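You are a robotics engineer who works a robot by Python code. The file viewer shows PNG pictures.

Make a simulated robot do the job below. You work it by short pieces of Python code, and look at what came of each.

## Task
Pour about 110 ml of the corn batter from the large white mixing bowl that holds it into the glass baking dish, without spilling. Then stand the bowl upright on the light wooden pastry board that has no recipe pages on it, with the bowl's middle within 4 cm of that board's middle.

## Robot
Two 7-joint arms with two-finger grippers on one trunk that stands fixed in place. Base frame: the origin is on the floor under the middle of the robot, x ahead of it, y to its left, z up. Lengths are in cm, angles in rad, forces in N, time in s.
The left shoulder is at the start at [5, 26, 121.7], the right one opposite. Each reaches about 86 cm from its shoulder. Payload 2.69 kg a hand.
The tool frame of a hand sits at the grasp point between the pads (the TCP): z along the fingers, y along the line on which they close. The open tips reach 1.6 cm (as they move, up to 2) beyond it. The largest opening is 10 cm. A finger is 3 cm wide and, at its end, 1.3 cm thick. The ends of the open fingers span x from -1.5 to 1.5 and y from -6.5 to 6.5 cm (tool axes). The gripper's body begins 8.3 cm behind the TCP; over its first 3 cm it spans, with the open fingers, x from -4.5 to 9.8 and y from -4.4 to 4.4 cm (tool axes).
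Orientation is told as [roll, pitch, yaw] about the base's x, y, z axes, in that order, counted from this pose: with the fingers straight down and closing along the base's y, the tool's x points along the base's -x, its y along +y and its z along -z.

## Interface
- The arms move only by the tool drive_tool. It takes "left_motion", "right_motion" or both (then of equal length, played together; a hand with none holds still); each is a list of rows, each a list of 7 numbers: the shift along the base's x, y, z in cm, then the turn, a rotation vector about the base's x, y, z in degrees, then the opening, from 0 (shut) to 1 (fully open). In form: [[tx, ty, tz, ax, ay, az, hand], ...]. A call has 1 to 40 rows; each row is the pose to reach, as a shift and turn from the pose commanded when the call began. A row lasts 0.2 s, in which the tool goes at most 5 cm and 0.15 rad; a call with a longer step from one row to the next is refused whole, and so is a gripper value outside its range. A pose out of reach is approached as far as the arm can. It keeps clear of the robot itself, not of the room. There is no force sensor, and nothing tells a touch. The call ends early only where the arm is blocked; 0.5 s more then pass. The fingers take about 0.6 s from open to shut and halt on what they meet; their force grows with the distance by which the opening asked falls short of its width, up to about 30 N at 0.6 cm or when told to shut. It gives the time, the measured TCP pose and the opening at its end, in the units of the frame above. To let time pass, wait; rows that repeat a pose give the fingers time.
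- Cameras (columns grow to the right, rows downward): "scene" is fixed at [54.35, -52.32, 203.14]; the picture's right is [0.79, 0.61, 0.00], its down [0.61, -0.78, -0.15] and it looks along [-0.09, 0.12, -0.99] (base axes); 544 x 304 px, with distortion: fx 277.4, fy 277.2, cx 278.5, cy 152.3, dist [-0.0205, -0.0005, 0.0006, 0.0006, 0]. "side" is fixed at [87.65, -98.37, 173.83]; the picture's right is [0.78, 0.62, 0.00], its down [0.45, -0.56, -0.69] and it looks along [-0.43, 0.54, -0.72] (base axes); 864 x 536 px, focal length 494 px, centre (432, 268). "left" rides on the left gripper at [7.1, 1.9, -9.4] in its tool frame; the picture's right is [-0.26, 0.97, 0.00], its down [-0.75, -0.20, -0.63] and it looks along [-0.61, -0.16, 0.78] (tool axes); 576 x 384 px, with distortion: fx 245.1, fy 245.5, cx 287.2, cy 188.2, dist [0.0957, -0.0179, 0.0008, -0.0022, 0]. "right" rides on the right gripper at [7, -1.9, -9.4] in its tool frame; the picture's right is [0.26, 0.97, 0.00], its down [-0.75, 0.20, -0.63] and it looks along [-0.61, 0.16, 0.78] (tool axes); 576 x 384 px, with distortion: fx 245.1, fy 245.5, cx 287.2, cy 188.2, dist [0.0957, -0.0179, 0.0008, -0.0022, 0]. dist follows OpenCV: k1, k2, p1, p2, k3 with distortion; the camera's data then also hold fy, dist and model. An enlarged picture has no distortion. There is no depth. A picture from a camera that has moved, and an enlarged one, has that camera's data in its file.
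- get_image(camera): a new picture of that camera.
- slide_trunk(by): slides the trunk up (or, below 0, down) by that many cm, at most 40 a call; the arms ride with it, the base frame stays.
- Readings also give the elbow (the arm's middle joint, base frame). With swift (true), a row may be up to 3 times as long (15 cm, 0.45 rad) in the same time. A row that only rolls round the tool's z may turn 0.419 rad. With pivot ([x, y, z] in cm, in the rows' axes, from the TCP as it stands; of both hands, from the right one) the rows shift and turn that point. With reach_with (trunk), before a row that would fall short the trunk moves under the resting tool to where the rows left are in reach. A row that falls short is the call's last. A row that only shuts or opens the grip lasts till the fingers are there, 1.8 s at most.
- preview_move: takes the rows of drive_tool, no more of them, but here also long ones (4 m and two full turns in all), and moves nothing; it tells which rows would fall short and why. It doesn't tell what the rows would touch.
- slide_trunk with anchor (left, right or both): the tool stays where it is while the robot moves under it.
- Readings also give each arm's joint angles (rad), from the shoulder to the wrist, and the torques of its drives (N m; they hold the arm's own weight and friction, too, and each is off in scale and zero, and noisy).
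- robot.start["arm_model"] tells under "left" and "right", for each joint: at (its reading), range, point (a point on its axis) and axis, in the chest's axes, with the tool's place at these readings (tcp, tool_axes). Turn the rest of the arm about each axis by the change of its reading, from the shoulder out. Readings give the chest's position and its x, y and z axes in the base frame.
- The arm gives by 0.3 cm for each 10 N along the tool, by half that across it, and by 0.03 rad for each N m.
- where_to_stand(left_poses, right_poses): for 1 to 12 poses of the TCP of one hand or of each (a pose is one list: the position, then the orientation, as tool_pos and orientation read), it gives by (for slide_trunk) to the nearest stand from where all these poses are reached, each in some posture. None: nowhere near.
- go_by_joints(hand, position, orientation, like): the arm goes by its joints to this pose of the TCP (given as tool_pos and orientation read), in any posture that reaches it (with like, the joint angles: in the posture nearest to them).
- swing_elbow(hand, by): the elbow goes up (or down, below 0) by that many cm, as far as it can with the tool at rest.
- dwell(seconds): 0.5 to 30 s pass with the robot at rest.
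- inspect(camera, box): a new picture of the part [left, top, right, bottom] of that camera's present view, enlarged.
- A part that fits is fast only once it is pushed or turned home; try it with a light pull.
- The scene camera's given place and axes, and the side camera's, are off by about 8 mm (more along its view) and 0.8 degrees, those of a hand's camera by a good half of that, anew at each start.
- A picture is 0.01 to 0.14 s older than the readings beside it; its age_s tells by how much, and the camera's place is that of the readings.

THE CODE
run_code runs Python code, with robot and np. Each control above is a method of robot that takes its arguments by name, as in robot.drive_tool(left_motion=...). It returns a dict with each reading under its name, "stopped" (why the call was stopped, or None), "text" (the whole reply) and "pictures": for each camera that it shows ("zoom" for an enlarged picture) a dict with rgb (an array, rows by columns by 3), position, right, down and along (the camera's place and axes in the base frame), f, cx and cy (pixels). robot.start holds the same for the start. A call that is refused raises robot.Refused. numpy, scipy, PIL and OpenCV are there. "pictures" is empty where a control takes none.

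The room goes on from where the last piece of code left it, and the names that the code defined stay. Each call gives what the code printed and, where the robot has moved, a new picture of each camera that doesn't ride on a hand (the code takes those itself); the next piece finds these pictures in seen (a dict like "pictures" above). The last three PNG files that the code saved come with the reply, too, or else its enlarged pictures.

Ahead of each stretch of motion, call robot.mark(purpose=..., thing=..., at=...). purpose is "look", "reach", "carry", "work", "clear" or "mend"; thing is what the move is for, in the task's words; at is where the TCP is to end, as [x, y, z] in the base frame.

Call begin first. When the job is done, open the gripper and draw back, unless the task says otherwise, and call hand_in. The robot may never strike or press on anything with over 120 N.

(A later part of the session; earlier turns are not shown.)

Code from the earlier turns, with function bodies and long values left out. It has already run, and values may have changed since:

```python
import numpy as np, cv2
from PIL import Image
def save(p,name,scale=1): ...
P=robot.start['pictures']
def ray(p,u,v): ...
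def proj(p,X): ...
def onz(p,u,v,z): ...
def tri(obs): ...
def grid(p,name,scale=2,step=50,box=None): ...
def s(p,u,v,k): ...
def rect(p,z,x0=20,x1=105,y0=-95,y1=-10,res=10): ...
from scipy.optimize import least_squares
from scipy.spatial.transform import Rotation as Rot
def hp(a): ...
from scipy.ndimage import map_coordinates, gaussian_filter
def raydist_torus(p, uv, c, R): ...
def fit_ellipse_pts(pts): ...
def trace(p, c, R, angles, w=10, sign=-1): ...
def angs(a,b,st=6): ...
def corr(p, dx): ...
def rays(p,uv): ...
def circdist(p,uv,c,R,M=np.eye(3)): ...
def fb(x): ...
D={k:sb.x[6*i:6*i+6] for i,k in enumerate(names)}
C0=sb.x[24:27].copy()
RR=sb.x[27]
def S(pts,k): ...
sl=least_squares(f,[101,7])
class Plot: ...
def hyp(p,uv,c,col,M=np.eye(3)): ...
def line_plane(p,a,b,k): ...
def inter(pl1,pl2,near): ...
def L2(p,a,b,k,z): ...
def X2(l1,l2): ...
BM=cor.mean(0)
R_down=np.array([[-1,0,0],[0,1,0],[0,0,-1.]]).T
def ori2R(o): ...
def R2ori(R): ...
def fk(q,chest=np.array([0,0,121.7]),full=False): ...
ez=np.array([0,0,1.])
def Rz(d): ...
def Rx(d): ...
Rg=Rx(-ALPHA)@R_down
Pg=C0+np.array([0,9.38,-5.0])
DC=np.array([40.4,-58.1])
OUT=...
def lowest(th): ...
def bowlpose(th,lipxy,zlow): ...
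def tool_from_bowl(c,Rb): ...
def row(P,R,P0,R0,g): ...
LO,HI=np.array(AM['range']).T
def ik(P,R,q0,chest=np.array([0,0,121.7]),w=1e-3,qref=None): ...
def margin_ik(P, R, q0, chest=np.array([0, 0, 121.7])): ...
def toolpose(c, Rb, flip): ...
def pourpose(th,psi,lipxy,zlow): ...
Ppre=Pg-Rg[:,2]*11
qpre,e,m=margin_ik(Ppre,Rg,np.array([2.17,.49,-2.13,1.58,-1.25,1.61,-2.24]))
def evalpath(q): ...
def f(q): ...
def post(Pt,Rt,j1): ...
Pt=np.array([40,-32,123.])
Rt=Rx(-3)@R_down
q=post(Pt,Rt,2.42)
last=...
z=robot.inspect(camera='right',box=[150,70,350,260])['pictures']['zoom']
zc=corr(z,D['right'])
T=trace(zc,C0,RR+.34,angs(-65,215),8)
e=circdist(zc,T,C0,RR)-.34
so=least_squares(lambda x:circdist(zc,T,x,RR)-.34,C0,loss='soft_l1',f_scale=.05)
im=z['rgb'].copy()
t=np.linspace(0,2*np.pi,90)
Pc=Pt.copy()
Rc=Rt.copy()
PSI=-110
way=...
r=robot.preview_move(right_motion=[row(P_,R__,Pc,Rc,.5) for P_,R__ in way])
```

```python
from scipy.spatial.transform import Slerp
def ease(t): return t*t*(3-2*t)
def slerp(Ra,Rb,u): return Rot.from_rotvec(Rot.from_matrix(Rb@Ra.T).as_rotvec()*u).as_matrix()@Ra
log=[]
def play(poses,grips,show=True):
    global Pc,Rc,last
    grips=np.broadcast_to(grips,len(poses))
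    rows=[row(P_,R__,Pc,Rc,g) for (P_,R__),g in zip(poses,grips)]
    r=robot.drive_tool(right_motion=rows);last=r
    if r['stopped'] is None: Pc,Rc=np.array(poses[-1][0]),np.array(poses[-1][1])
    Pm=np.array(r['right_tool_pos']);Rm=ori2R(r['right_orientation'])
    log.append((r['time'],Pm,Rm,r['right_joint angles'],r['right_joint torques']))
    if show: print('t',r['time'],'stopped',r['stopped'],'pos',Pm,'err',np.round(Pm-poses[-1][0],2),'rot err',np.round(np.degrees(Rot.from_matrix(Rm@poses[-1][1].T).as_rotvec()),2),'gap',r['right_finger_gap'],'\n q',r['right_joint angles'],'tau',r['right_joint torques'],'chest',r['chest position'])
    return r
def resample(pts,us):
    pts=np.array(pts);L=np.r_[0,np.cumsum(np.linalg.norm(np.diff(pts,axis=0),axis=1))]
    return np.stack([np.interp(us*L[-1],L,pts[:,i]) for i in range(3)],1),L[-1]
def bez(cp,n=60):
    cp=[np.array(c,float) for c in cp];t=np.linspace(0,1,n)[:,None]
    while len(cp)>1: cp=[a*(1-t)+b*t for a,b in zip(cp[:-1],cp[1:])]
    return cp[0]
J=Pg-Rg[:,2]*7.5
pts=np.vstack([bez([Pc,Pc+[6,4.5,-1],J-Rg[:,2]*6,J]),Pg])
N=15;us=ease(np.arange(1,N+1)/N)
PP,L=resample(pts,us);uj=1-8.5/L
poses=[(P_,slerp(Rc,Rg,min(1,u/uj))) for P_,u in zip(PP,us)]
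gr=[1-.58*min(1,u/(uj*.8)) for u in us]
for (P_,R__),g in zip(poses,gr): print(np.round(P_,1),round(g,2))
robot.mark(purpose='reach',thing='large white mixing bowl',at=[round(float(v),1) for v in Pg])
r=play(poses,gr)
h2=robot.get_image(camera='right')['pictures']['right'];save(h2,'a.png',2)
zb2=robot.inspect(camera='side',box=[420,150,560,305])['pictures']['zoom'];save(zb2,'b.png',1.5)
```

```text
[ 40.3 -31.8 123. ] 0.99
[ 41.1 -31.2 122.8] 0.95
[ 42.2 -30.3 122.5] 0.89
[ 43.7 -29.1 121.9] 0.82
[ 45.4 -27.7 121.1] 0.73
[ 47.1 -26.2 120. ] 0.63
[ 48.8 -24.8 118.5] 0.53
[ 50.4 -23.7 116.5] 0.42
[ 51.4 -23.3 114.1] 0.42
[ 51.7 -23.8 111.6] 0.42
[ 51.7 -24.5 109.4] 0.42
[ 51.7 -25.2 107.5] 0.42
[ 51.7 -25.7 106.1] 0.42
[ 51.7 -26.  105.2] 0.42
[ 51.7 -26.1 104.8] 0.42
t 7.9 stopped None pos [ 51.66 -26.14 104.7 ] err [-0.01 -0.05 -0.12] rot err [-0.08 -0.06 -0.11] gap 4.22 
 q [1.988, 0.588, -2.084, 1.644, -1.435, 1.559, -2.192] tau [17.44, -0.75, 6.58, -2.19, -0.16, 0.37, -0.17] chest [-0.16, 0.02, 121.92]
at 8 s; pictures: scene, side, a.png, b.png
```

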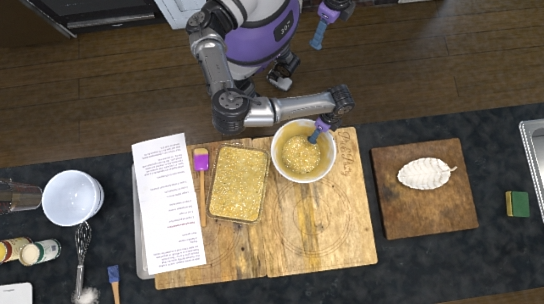

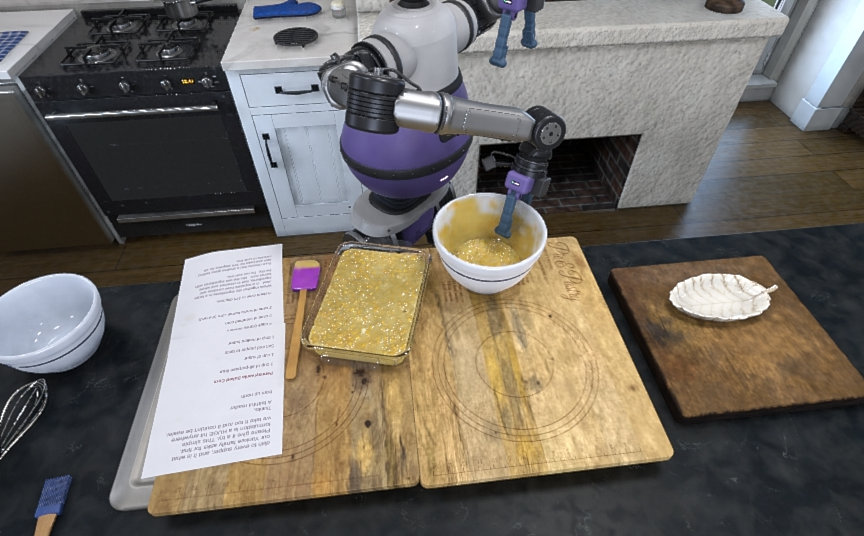

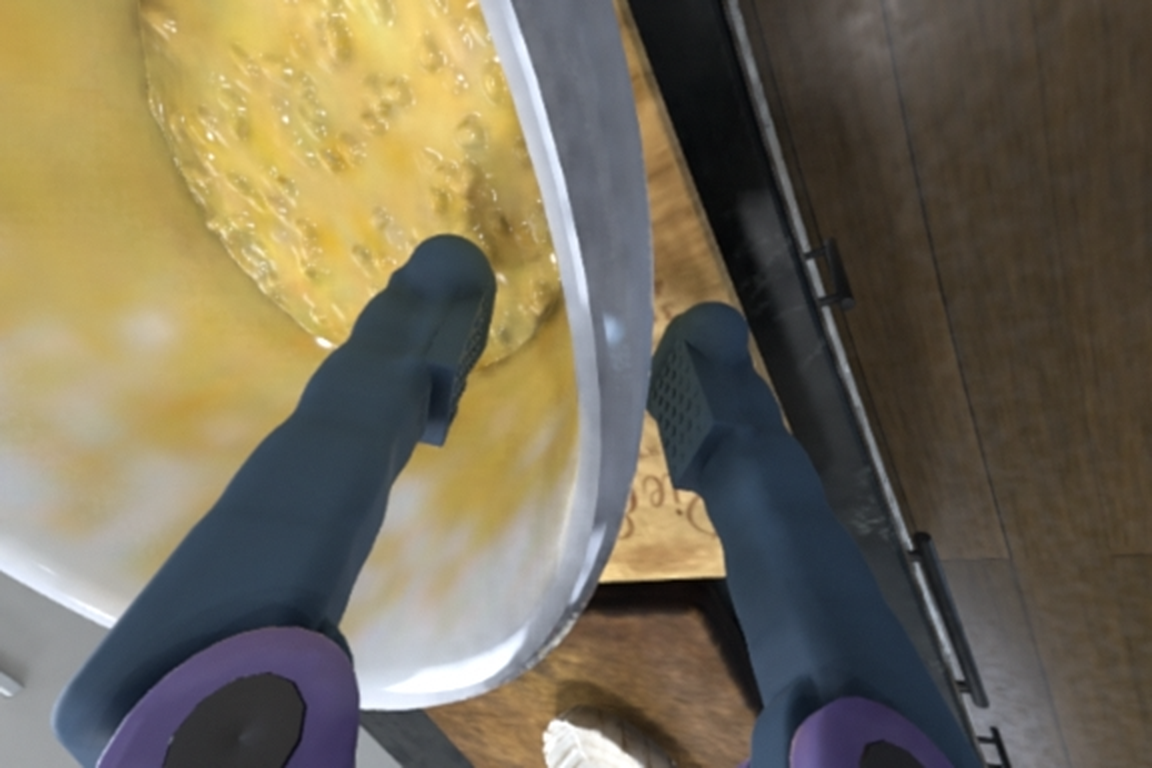

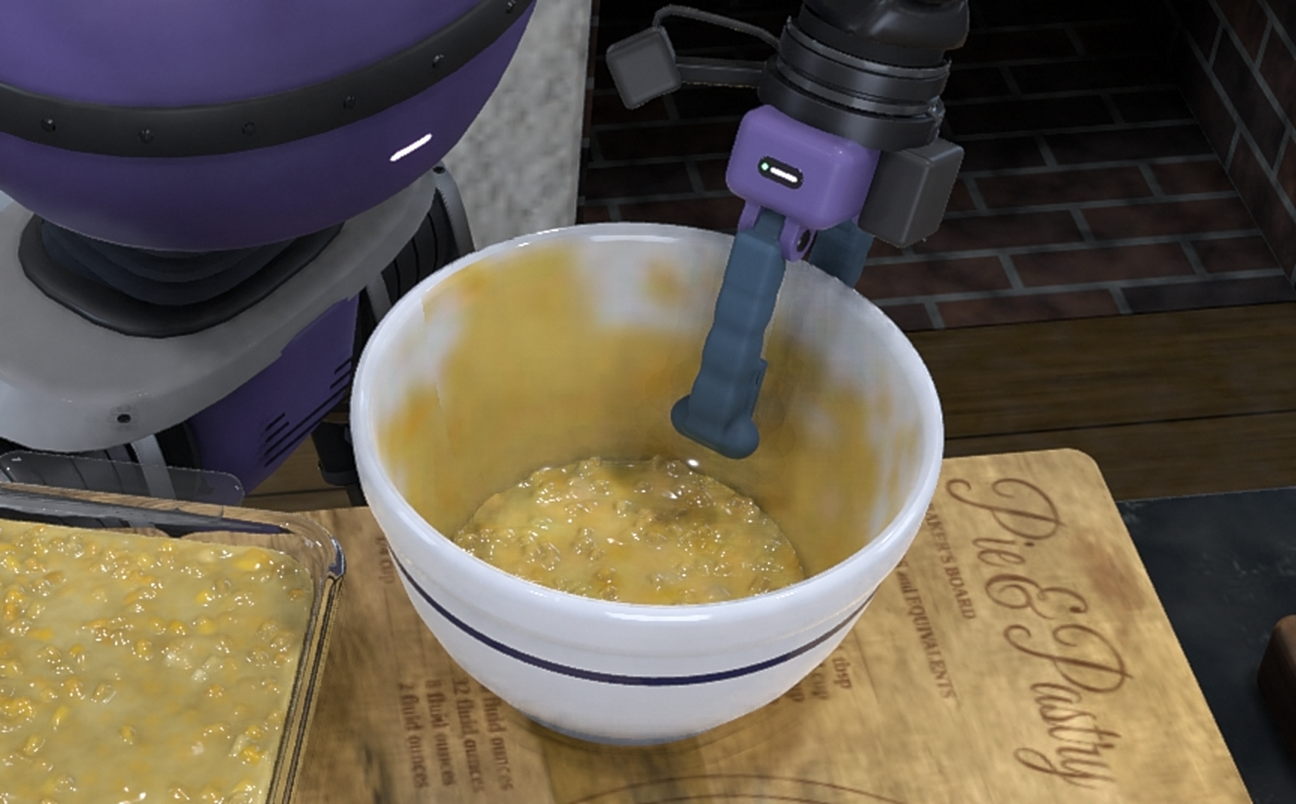

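```python
def overlay(p,circles,name,scale=2,M=np.eye(3)):
    im=cv2.resize(p['rgb'],None,fx=scale,fy=scale,interpolation=cv2.INTER_CUBIC)
    t=np.linspace(0,2*np.pi,180)
    for c_,R__ in circles:
        X=c_+np.stack([R__*np.cos(t),R__*np.sin(t),0*t],1)@M.T
        ok=(X-p['position'])@p['along']>1
        for u,v in proj(p,X[ok]):
            if abs(u)<2000 and abs(v)<2000: cv2.circle(im,(int(round((u+.5)*scale-.5)),int(round((v+.5)*scale-.5))),1,(255,0,0),-1)
    Image.fromarray(im).save(name)
overlay(corr(h2,D['right']),[(C0,RR),(np.r_[C0[:2],sl.x[0]],sl.x[1])],'a.png')
robot.mark(purpose='reach',thing='large white mixing bowl',at=[round(float(v),1) for v in Pg])
r=play([(Pc,Rc)],0.0)
h3=robot.get_image(camera='right')['pictures']['right'];overlay(corr(h3,D['right']),[(C0,RR),(np.r_[C0[:2],sl.x[0]],sl.x[1])],'b.png')
zb3=robot.inspect(camera='side',box=[420,150,560,305])['pictures']['zoom'];overlay(corr(zb3,D['side']),[(C0,RR)],'c.png',1.5)
```

```text
t 8.7 stopped None pos [ 51.87 -26.03 104.52] err [ 0.2   0.06 -0.3 ] rot err [-0.02  0.34  0.34] gap 0.73 
 q [1.984, 0.586, -2.084, 1.642, -1.435, 1.555, -2.201] tau [19.28, -0.2, 6.96, -2.46, -0.19, 1.4, 0.19] chest [0.02, 0.03, 121.68]
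at 9 s; pictures: scene, side, a.png, b.png, c.png
```

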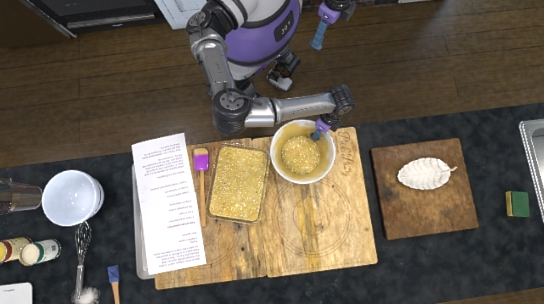

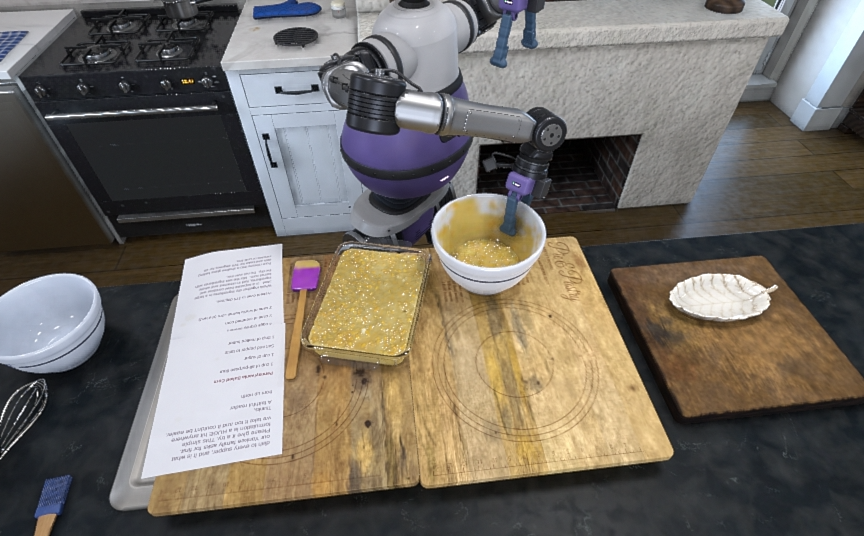

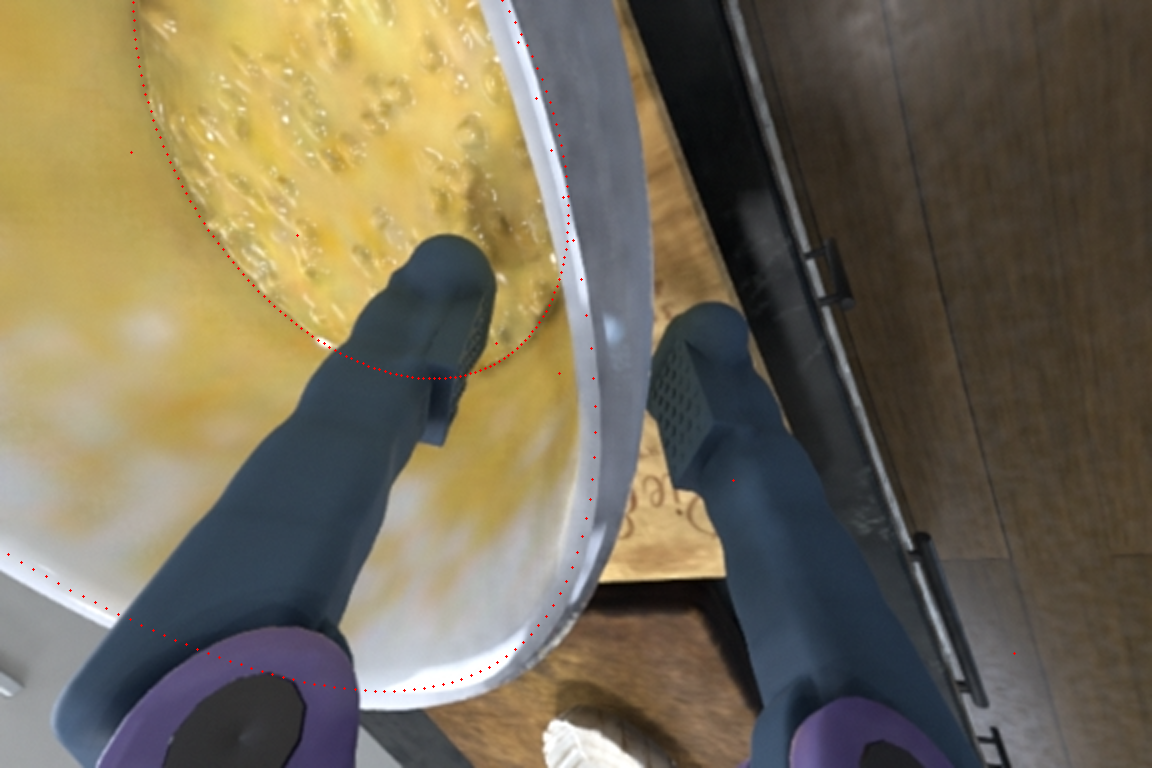

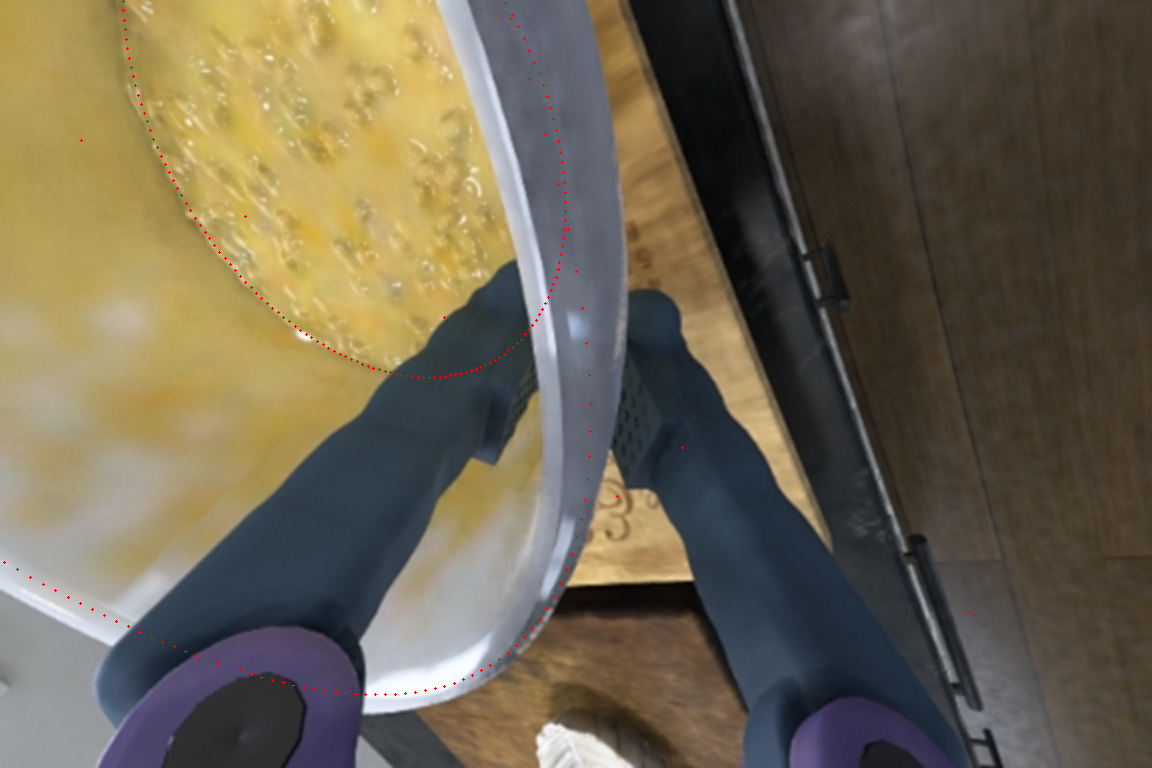

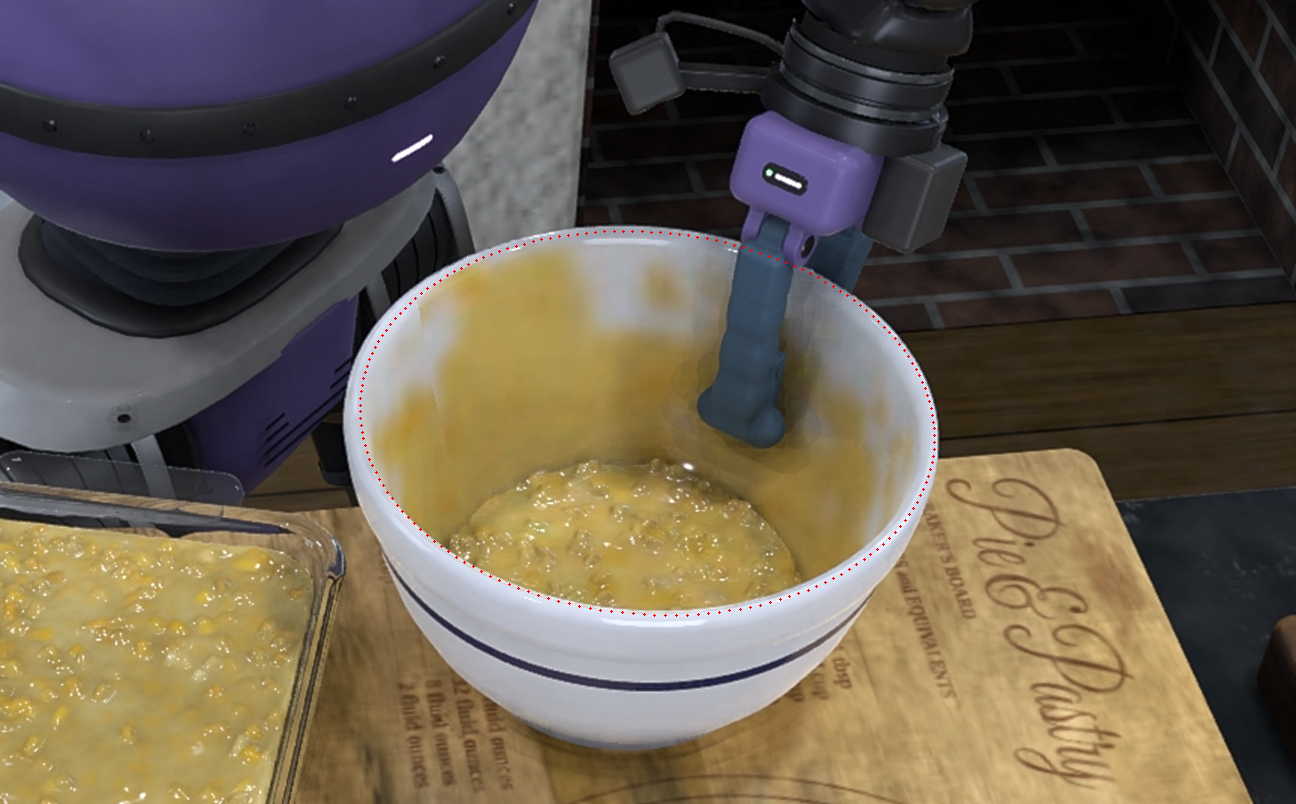

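```python
def box_for(cam,X,m=6):
    p=corr(P[cam],D[cam]);uv=proj(p,X);H,W=p['rgb'].shape[:2]
    l,t=uv.min(0)-m;r_,b_=uv.max(0)+m
    return [int(max(0,l)),int(max(0,t)),int(min(W,r_)),int(min(H,b_))]
def circ(c,R,M,n=48,z=0):
    t=np.linspace(0,2*np.pi,n,endpoint=False);return c+np.stack([R*np.cos(t),R*np.sin(t),0*t+z],1)@M.T
def shots(c,M):
    X=np.vstack([circ(c,11,M),circ(c,6,M,z=-12.2)])
    return {k:corr(robot.inspect(camera=k,box=box_for(k,X))['pictures']['zoom'],D[k]) for k in ('side','scene')}
def edge_obs(p,c,M,w):
    # rim silhouettes: outer where the wall is not seen behind it, inner on the near side
    g=gaussian_filter(p['rgb'][...,2].astype(float),0.7);out=[]
    o=M.T@(p['position']-c)
    for a in np.radians(np.arange(0,360,5)):
        rad=np.array([np.cos(a),np.sin(a),0]);v=o-rad*RR;v/=np.linalg.norm(v)
        vr,vz=v@rad,v[2]
        if vr<0.05*vz: sg=1
        elif vr>0.45*abs(vz) and vz>0: sg=-1
        else: continue
        if vz<=0.05: continue
        def pt(a): return proj(p,c+M@[RR*np.cos(a),RR*np.sin(a),0])[0]
        q=pt(a);tn=pt(a+.01)-pt(a-.01);tn/=np.linalg.norm(tn);n=np.array([tn[1],-tn[0]])
        if n@(q-proj(p,c)[0])<0:n=-n
        k=p['f']/((c+M@rad*RR-p['position'])@p['along'])
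        q=q+n*sg*.34*k
        H,W=g.shape
        if not(5<q[0]<W-5 and 5<q[1]<H-5): continue
        ts=np.arange(-w*k,w*k,.1)
        vals=map_coordinates(g,[q[1]+ts*n[1],q[0]+ts*n[0]],order=1,mode='nearest')
        d=-sg*np.gradient(gaussian_filter(vals,4),.1);i=d.argmax()
        if d[i]>12: out.append((*(q+ts[i]*n),sg))
    return np.array(out).reshape(-1,3)
def fit_rim(ps,c,M,ws=(1.5,.6,.25)):
    c=np.array(c,float)
    for w in ws:
        O={k:edge_obs(p,c,M,w) for k,p in ps.items()}
        def MM(x): return M@Rot.from_rotvec([x[3],x[4],0]).as_matrix()
        def f(x): return np.concatenate([circdist(ps[k],T,c+x[:3],RR,MM(x))-.34*T[:,2] for k,T in O.items() if len(T)])
        so=least_squares(f,np.zeros(5),loss='cauchy',f_scale=w*.15)
        c=c+so.x[:3];M=MM(so.x)
    return c,M,(len(so.fun),round(float(np.median(abs(so.fun))),3))
def tiltinfo(M):
    n=M[:,2];return round(float(np.degrees(np.arccos(n[2]))),2),round(float(np.degrees(np.arctan2(n[1],n[0]))),1)
ps=shots(C0,np.eye(3));cg,Mg,info=fit_rim(ps,C0,np.eye(3));print('gripped',cg,tiltinfo(Mg),info)
Pm,Rm=log[-1][1:3]
cT=Rm.T@(cg-Pm);MT=Rm.T@Mg;cT0,MT0=cT.copy(),MT.copy()
robot.mark(purpose='carry',thing='large white mixing bowl',at=[round(float(v),1) for v in Pg+ez*5])
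N=8;r=play([(Pc+ez*5*ease(i/N),Rc) for i in range(1,N+1)],0.0)
Pm,Rm=log[-1][1:3]
ps=shots(Pm+Rm@cT,Rm@MT)
c1_,M1_,info=fit_rim(ps,Pm+Rm@cT,Rm@MT,ws=(2.5,1.5,.6,.25));print('lifted',c1_,tiltinfo(M1_),info)
overlay(ps['side'],[(c1_,RR)],'a.png',1.5,M1_);overlay(ps['scene'],[(c1_,RR)],'b.png',2,M1_)
h4=robot.get_image(camera='right')['pictures']['right'];overlay(corr(h4,D['right']),[(c1_,RR)],'c.png',2,M1_)
```

```text
gripped [ 51.66115551 -35.8518372  109.86728124] (0.34, -136.2) (121, 0.008)
t 10.8 stopped None pos [ 51.72 -26.05 109.84] err [0.05 0.04 0.02] rot err [ 1.01 -0.   -0.11] gap 0.77 
 q [2.068, 0.597, -2.044, 1.621, -1.365, 1.634, -2.238] tau [24.48, -1.76, 9.74, -3.52, -1.54, 2.21, -0.19] chest [0.12, -0.17, 121.6]
lifted [ 51.20922968 -36.76785717 113.14550986] (11.25, -94.5) (127, 0.01)
at 11 s; pictures: scene, side, a.png, b.png, c.png
```

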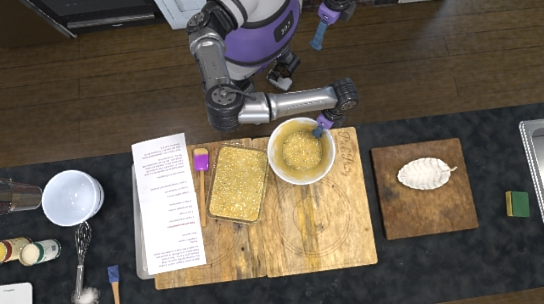

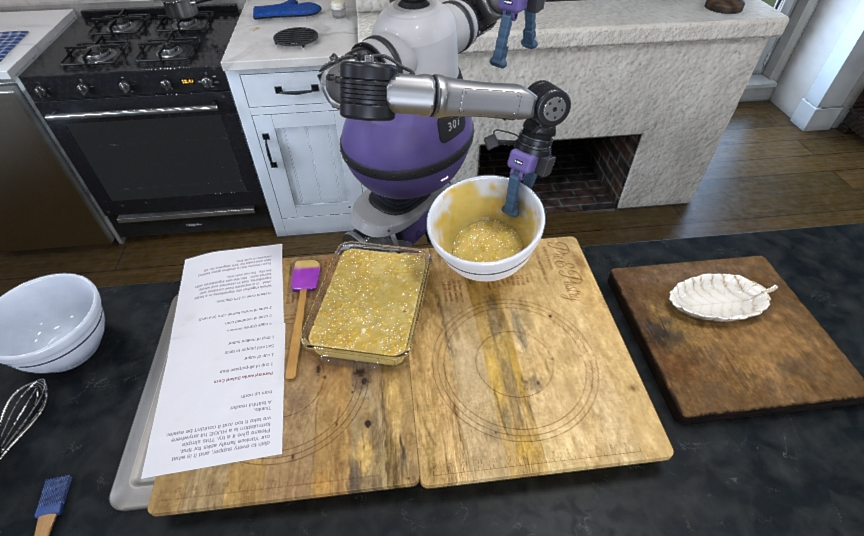

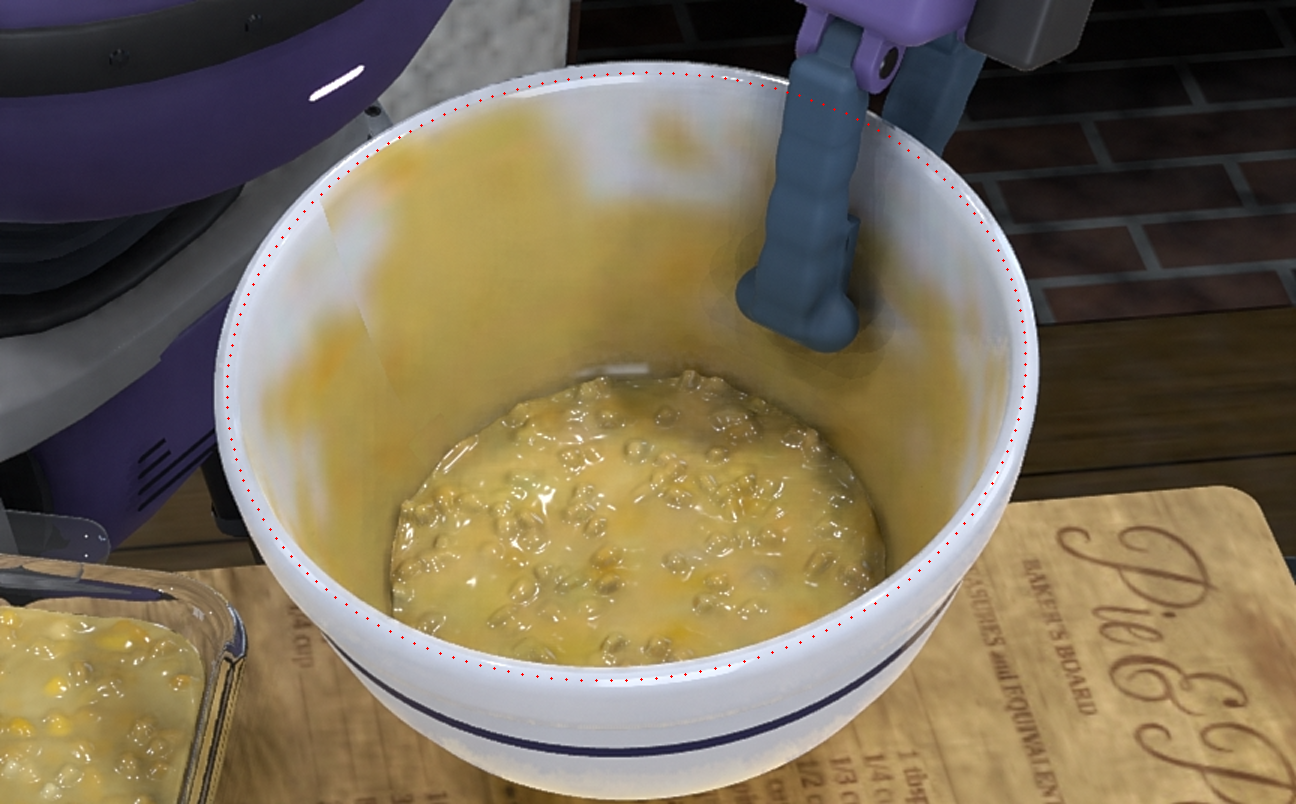

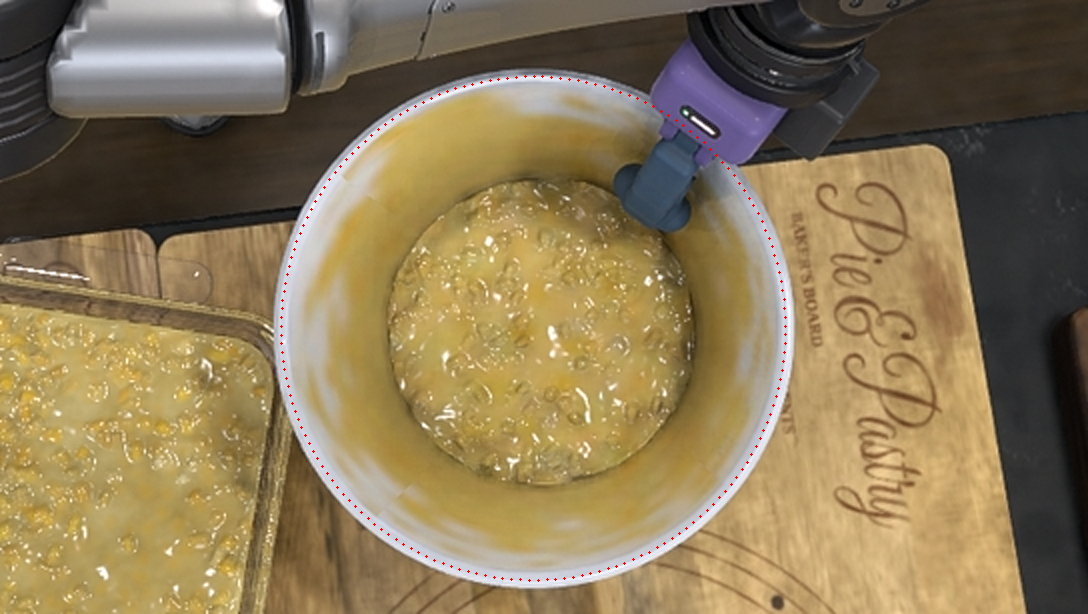

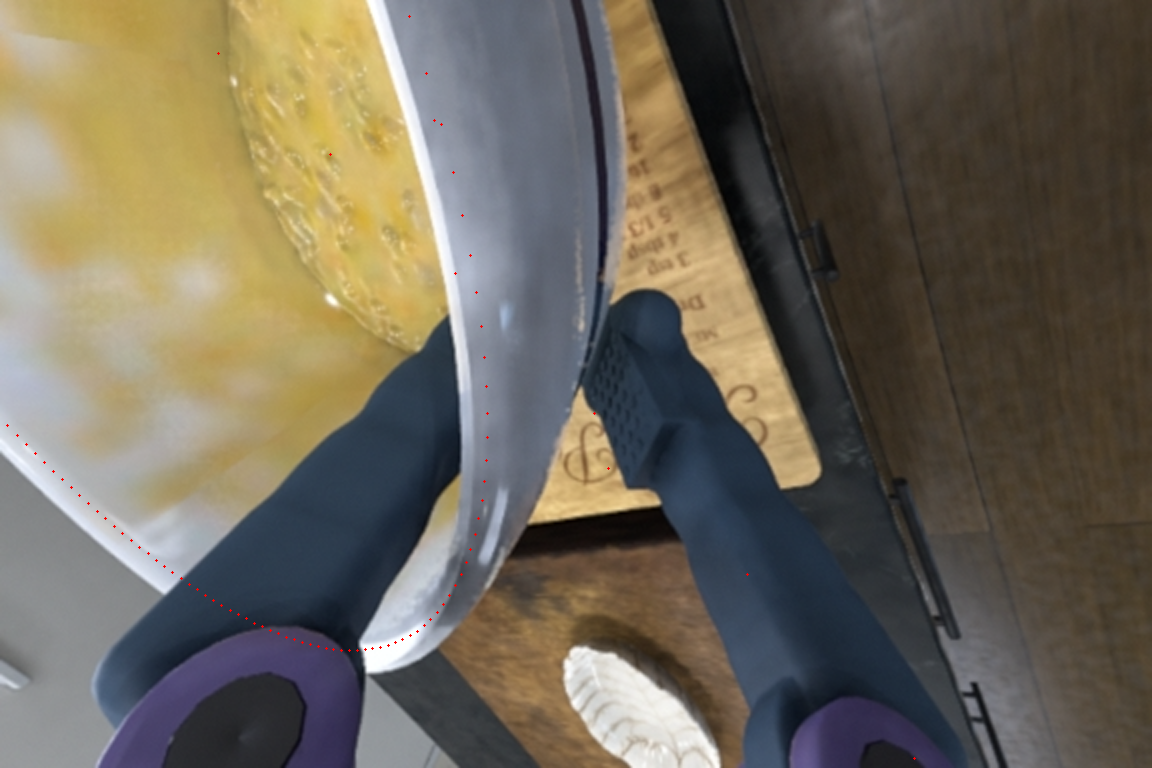

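```python
Pm,Rm=log[-1][1:3]
cT1=Rm.T@(c1_-Pm);MT1=Rm.T@M1_
print(cT0,cT1,np.degrees(Rot.from_matrix(MT1@MT0.T).as_rotvec()))
ps1=ps
e1={'side':S([(392,610),(392,550),(402,505),(440,460),(480,430),(530,402),(640,378),(760,395),(840,452),(872,505),(885,555)],1.5),
    'scene':S([(389,330),(397,280),(425,232),(480,192),(540,180),(595,186),(680,265),(694,330),(686,385),(650,438),(600,473),(545,485),(490,474),(435,436),(402,385)],2)}
def edge_rz(ps,e,c,M,h):
    out={}
    for k,uv in e.items():
        o,d=rays(ps[k],uv);X=o+d*((h-o[2])/d[:,2])[:,None];B=(X-c)@M
        out[k]=np.stack([np.hypot(B[:,0],B[:,1]),B[:,2],np.degrees(np.arctan2(B[:,1],B[:,0]))],1)
    return out
def f(x):
    rz=np.vstack(list(edge_rz(ps1,e1,c1_,M1_,x[0]).values()));dz=rz[:,1]+9.25
    return rz[:,0]-(x[1]+x[2]*dz+x[3]*dz**2)
so=least_squares(f,[104,7.13,.7,-.1]);print(so.x,np.round(so.fun,2))
pl=Plot(0,12.5,-13,1)
pl.line(OUT[:,0],OUT[:,1],(0,0,0));pl.dots(7.13,-9.25,(0,160,0),6)
for k,v in edge_rz(ps1,e1,c1_,M1_,so.x[0]).items(): pl.dots(v[:,0],v[:,1],(255,0,0) if k=='side' else (0,0,255))
pl.save('a.png')
```

```text
[  0.29985008 -11.02644636  -1.85285978] [  0.4893336  -11.21572448   0.1667961 ] [-9.94858767 -0.29314793  0.01029288]
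[104.78686111   7.08914902  -0.36680708   0.16944251] [ 0.32 -0.01 -0.   -0.2  -0.25 -0.08  0.19  0.35  0.08 -0.08 -0.02 -0.05
  0.06  0.09 -0.02 -0.21 -0.18 -0.21 -0.06  0.19  0.22  0.26  0.17 -0.05
 -0.26 -0.26]
at 11 s; pictures: a.png
```

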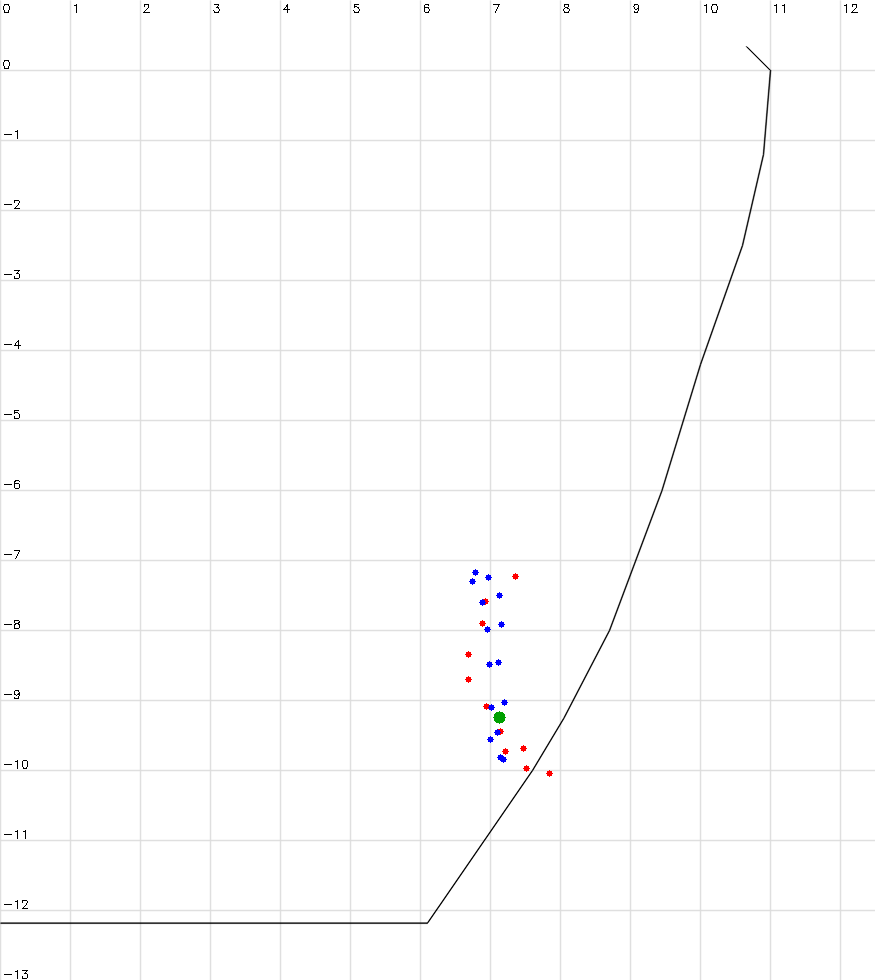

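```python
def edge_plane(ps,e,c,M,n,d0):
    # plane n.B=d0 in the bowl's frame
    out={}
    for k,uv in e.items():
        o,d=rays(ps[k],uv);o=M.T@(o-c);d=d@M;B=o+d*((d0-o@n)/(d@n))[:,None]
        out[k]=np.stack([np.hypot(B[:,0],B[:,1]),B[:,2],np.degrees(np.arctan2(B[:,1],B[:,0]))],1)
    return out
print(np.round(np.vstack(list(edge_plane(ps1,e1,c1_,M1_,ez,-9.25).values())),2))
def f(x):
    n=np.array([x[1],x[2],1]);rz=np.vstack(list(edge_plane(ps1,e1,c1_,M1_,n,x[0]).values()));dz=rz[:,1]+9.25
    return rz[:,0]-(7.13+.65*dz)
so=least_squares(f,[-9.25,0,0]);print(so.x,np.degrees(so.x[1:]),np.round(so.fun,2))
ps=shots(c1_,M1_);c_,M_,info=fit_rim(ps,c1_,M1_,ws=(.6,.25));print(c_,tiltinfo(M_),info)
overlay(ps['side'],[(c_+M_@[0,0,-9.25],7.13)],'a.png',1.5,M_);overlay(ps['scene'],[(c_+M_@[0,0,-9.25],7.13)],'b.png',2,M_)
r=robot.get_image(camera='side');print(r['text'],r.keys())
```

```text
[[   7.19   -9.25 -134.54]
 [   7.2    -9.25 -152.2 ]
 [   7.37   -9.25 -165.48]
 [   7.2    -9.25  178.89]
 [   7.07   -9.25  165.96]
 [   7.08   -9.25  151.32]
 [   7.1    -9.25  123.61]
 [   7.26   -9.25   94.01]
 [   7.16   -9.25   68.01]
 [   7.1    -9.25   50.32]
 [   7.13   -9.25   35.26]
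 [   7.09   -9.25 -142.21]
 [   7.11   -9.25 -161.54]
 [   7.08   -9.25  177.25]
 [   7.04   -9.25  151.17]
 [   6.99   -9.25  127.69]
 [   7.16   -9.25  106.79]
 [   7.13   -9.25   62.55]
 [   7.11   -9.25   37.59]
 [   7.21   -9.25   16.94]
 [   7.15   -9.25   -6.86]
 [   7.22   -9.25  -29.55]
 [   7.25   -9.25  -50.37]
 [   7.14   -9.25  -71.29]
 [   7.     -9.25  -96.84]
 [   6.97   -9.25 -120.41]]
[-9.23162931e+00 -3.33657993e-03  1.12796410e-03] [-0.19117195  0.06462758] [ 0.05  0.07  0.24  0.07 -0.05 -0.04 -0.03  0.12  0.01 -0.06 -0.02 -0.04
 -0.02 -0.04 -0.09 -0.14  0.02 -0.02 -0.04  0.06 -0.01  0.06  0.09 -0.01
 -0.15 -0.17]
[ 51.20543626 -36.77283641 113.15434674] (11.21, -94.3) (127, 0.01)
taken dict_keys(['stopped', 'text', 'taken', 'pictures'])
at 11 s; pictures: a.png, b.png
```

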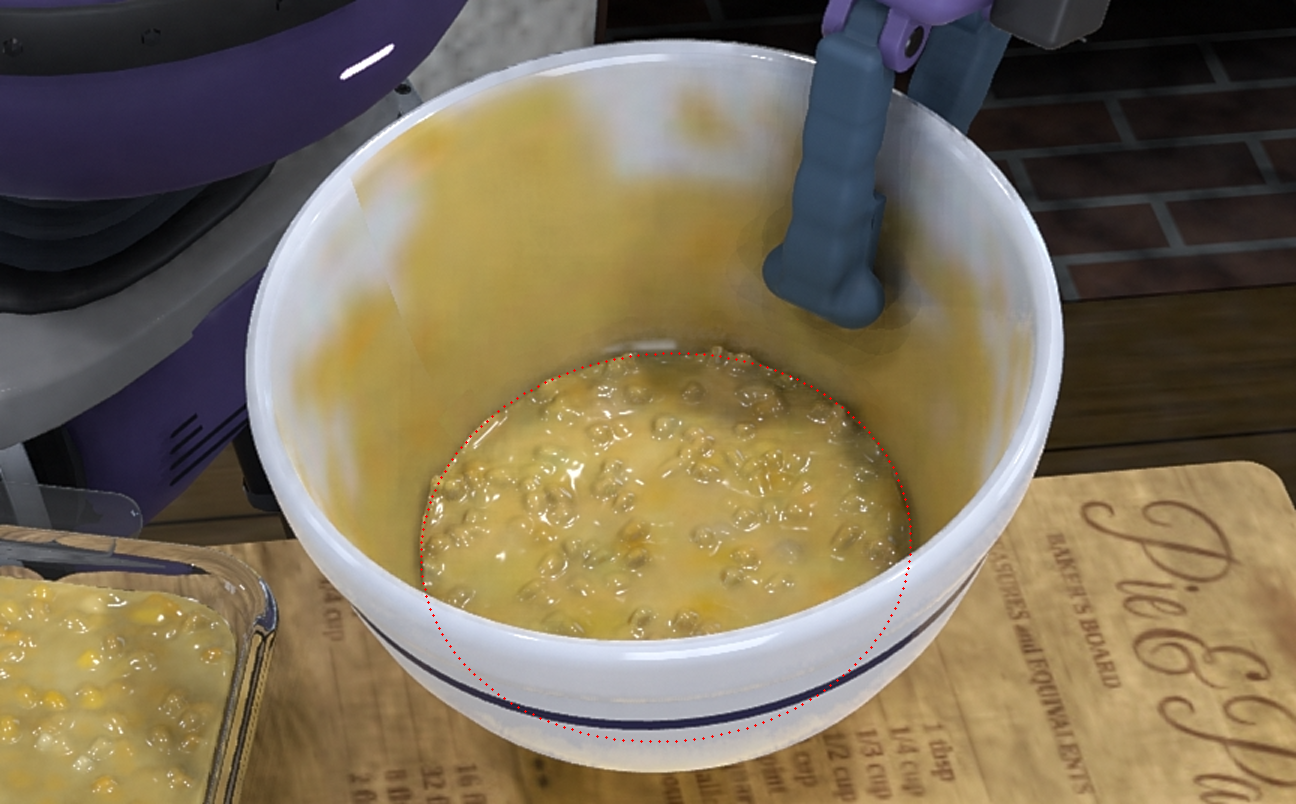

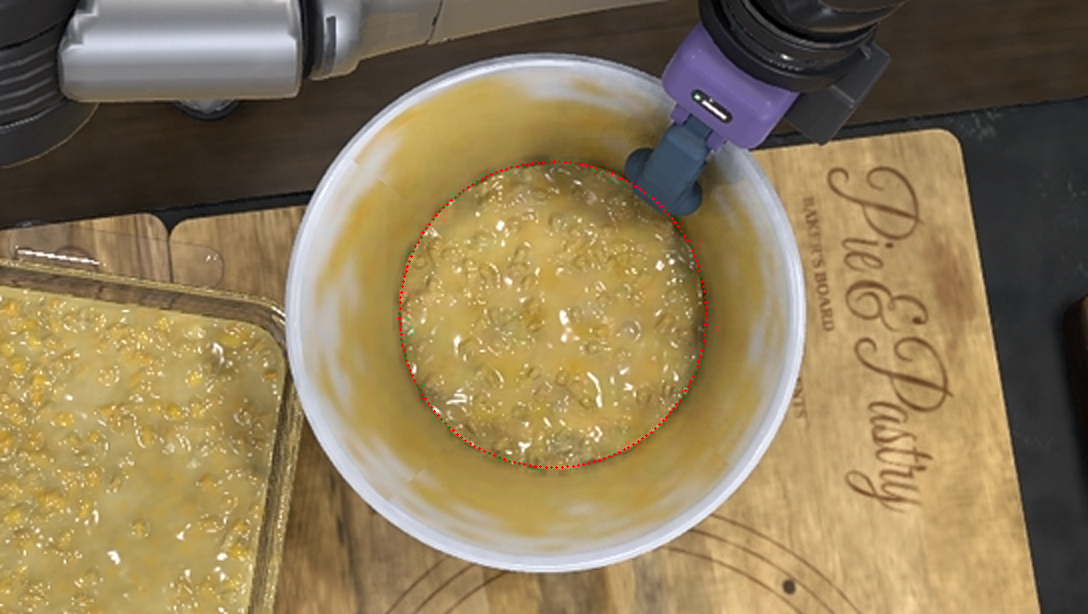

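```python
def hand_for(c,M,cT_,MT_):
    R=M@MT_.T;return c-R@cT_,R
# frames of the bowl in the tool with +y toward the grip
def gripframe(cT_,MT_):
    n=MT_[:,2];y=-cT_;y=y-n*(y@n);y/=np.linalg.norm(y);return np.stack([np.cross(y,n),y,n],1)
GA=(cT0,gripframe(cT0,MT0));GS=(cT1,gripframe(cT1,MT1))
print(np.round(GA[1],3),np.round(GS[1],3))
LIP=DC+[0.3,1.0]
for psi in (-110,-100,-92):
    w=[(Pc+ez*5,Rc)]+[hand_for(*pourpose(th,psi,LIP,105.3),*GA) for th in (20,40,60,70,80,90,100,110)]
    print(psi,robot.preview_move(right_motion=[row(P_,R__,Pc,Rc,0) for P_,R__ in w])['text'])
```

```text
[[-1.    -0.025  0.01 ]
 [-0.027  0.944 -0.33 ]
 [-0.001 -0.33  -0.944]] [[-0.999 -0.041  0.015]
 [-0.043  0.872 -0.488]
 [ 0.007 -0.488 -0.873]]
-110 every row is in reach
-100 right hand would fall short: row 9 (row 9: joint 6, 7 at its end (1 is at the shoulder); short by 1.0 cm and 0.035 rad; no clear posture reaches the last pose from here; it does with the tool turned by [0.192, -0.035, -0.175] rad about the base axes; with reach_with the robot looks for a place from which the rows are in reach)
-92 right hand would fall short: row 8, 9 (row 8: joint 6, 7 at its end (1 is at the shoulder); short by 2.1 cm and 0.087 rad; no clear posture reaches the last pose from here; it does with the tool turned by [0.384, 0.0, -0.367] rad about the base axes; with reach_with the robot looks for a place from which the rows are in reach)
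at 11 s; pictures: scene, side
```

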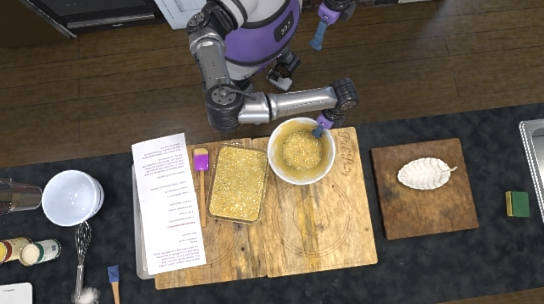

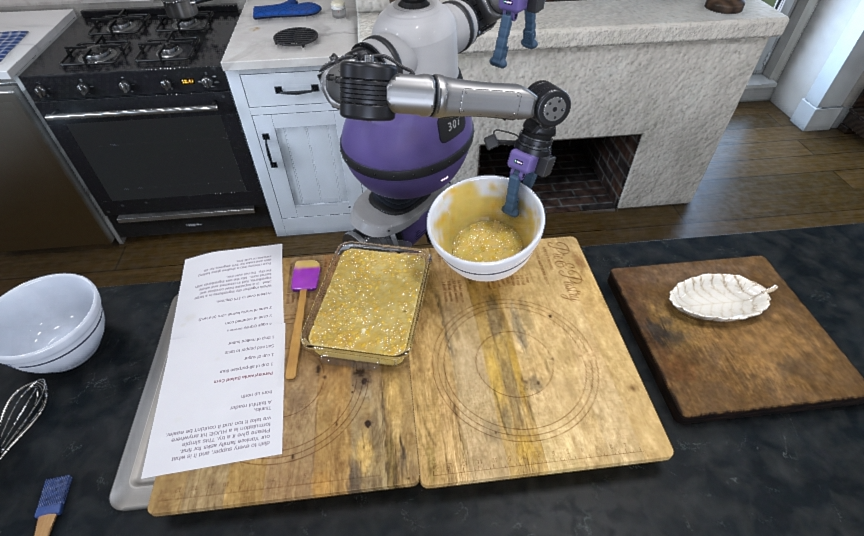

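```python
PSI=-105
aa=np.radians(np.arange(0,360,10))
OUTd=np.stack([np.interp(np.linspace(0,9,28),np.arange(10),OUT[:10,i]) for i in (0,1)],1)
SURF=np.array([[r*np.cos(a),r*np.sin(a),z] for r,z in OUTd for a in aa])
uD=np.array([.49,-.872]);vD=np.array([.872,.49])
def clear(P_,R__,G):
    W=P_+R__@G[0]+SURF@(R__@G[1]).T
    d=W[:,:2]-DC;du=np.maximum(abs(d@uD)-16,0);dv=np.maximum(abs(d@vD)-10,0);dz=np.maximum(W[:,2]-102.8,0)
    return round(float(np.sqrt(du**2+dv**2+dz**2).min()),1),round(float(W[:,2].min()),1)
Pe,Re=hand_for(*pourpose(45,PSI,LIP,105.8),*GS)
N=22;us=ease(np.arange(1,N+1)/N)
PP,L=resample(bez([Pc,Pc+[0,0,9],Pe+[3,4,0],Pe]),us)
poses=[(P_,slerp(Rc,Re,ease(u) )) for P_,u in zip(PP,us)]
for P_,R__ in poses[::2]+poses[-1:]: print(np.round(P_,1),clear(P_,R__,GS),clear(P_,R__,GA),tiltinfo(R__@GS[1]))
print(clear(Pc,Rc,GS),L)
```

```text
[ 51.7 -26.1 109.9] (2.7, 100.4) (3.8, 103.0) (10.24, -94.9)
[ 51.7 -26.1 110.9] (3.2, 101.3) (4.3, 103.9) (10.5, -95.0)
[ 51.6 -26.4 112.6] (3.8, 102.6) (4.9, 105.2) (11.89, -95.8)
[ 51.3 -27.2 114.7] (4.3, 103.9) (5.4, 106.5) (15.27, -97.3)
[ 50.7 -28.6 116.9] (4.4, 104.8) (5.5, 107.2) (20.78, -99.2)
[ 50.  -30.6 118.8] (4.2, 105.3) (5.3, 107.5) (27.65, -101.0)
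[ 49.  -32.9 120.2] (3.7, 105.5) (4.9, 107.4) (34.51, -102.6)
[ 47.9 -35.1 121.1] (3.3, 105.6) (4.5, 107.3) (40.0, -103.9)
[ 46.9 -37.1 121.7] (3.0, 105.7) (4.5, 107.3) (43.36, -104.6)
[ 46.  -38.5 121.9] (3.0, 105.8) (4.4, 107.2) (44.74, -104.9)
[ 45.5 -39.3 121.9] (3.0, 105.8) (4.5, 107.3) (45.0, -105.0)
[ 45.4 -39.4 121.9] (3.0, 105.8) (4.5, 107.3) (45.0, -105.0)
(2.6, 100.2) 21.185572271674946
at 11 s; pictures: none, as the robot has not moved
```

```python
robot.mark(purpose='carry',thing='large white mixing bowl',at=[round(float(v),1) for v in Pe])
r=play(poses,0.0)
def look(G,ws=(2.5,1.5,.6,.25)):
    Pm,Rm=log[-1][1:3]
    c,M=Pm+Rm@G[0],Rm@G[1]
    ps=shots(c,M);hh=corr(robot.get_image(camera='right')['pictures']['right'],D['right'])
    c,M,info=fit_rim(ps,c,M,ws)
    G2=(Rm.T@(c-Pm),Rm.T@M)
    print('bowl',np.round(c,2),tiltinfo(M),info,'in hand vs aligned',np.round(np.degrees(Rot.from_matrix(G2[1]@GA[1].T).as_rotvec()),2),np.round(G2[0],2))
    return dict(ps=ps,h=hh,c=c,M=M,G=G2,t=log[-1][0])
L1=look(GS)
overlay(L1['ps']['side'],[(L1['c'],RR)],'a.png',1.5,L1['M']);overlay(L1['ps']['scene'],[(L1['c'],RR)],'b.png',2,L1['M']);save(L1['h'],'c.png',2)
```

```text
t 16.1 stopped None pos [ 45.44 -39.57 121.87] err [ 0.   -0.14 -0.07] rot err [-0.1   0.06 -0.12] gap 0.77 
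 q [2.272, 1.19, -1.855, 1.63, -1.089, 1.733, -2.414] tau [18.66, -9.42, 12.05, -2.5, 0.21, 0.03, -0.08] chest [0.12, -0.06, 121.54]
bowl [ 42.61 -49.91 119.03] (44.73, -105.0) (100, 0.013) in hand vs aligned [-9.81  0.22  0.94] [  0.51 -11.08  -0.16]
at 16 s; pictures: scene, side, a.png, b.png, c.png
```

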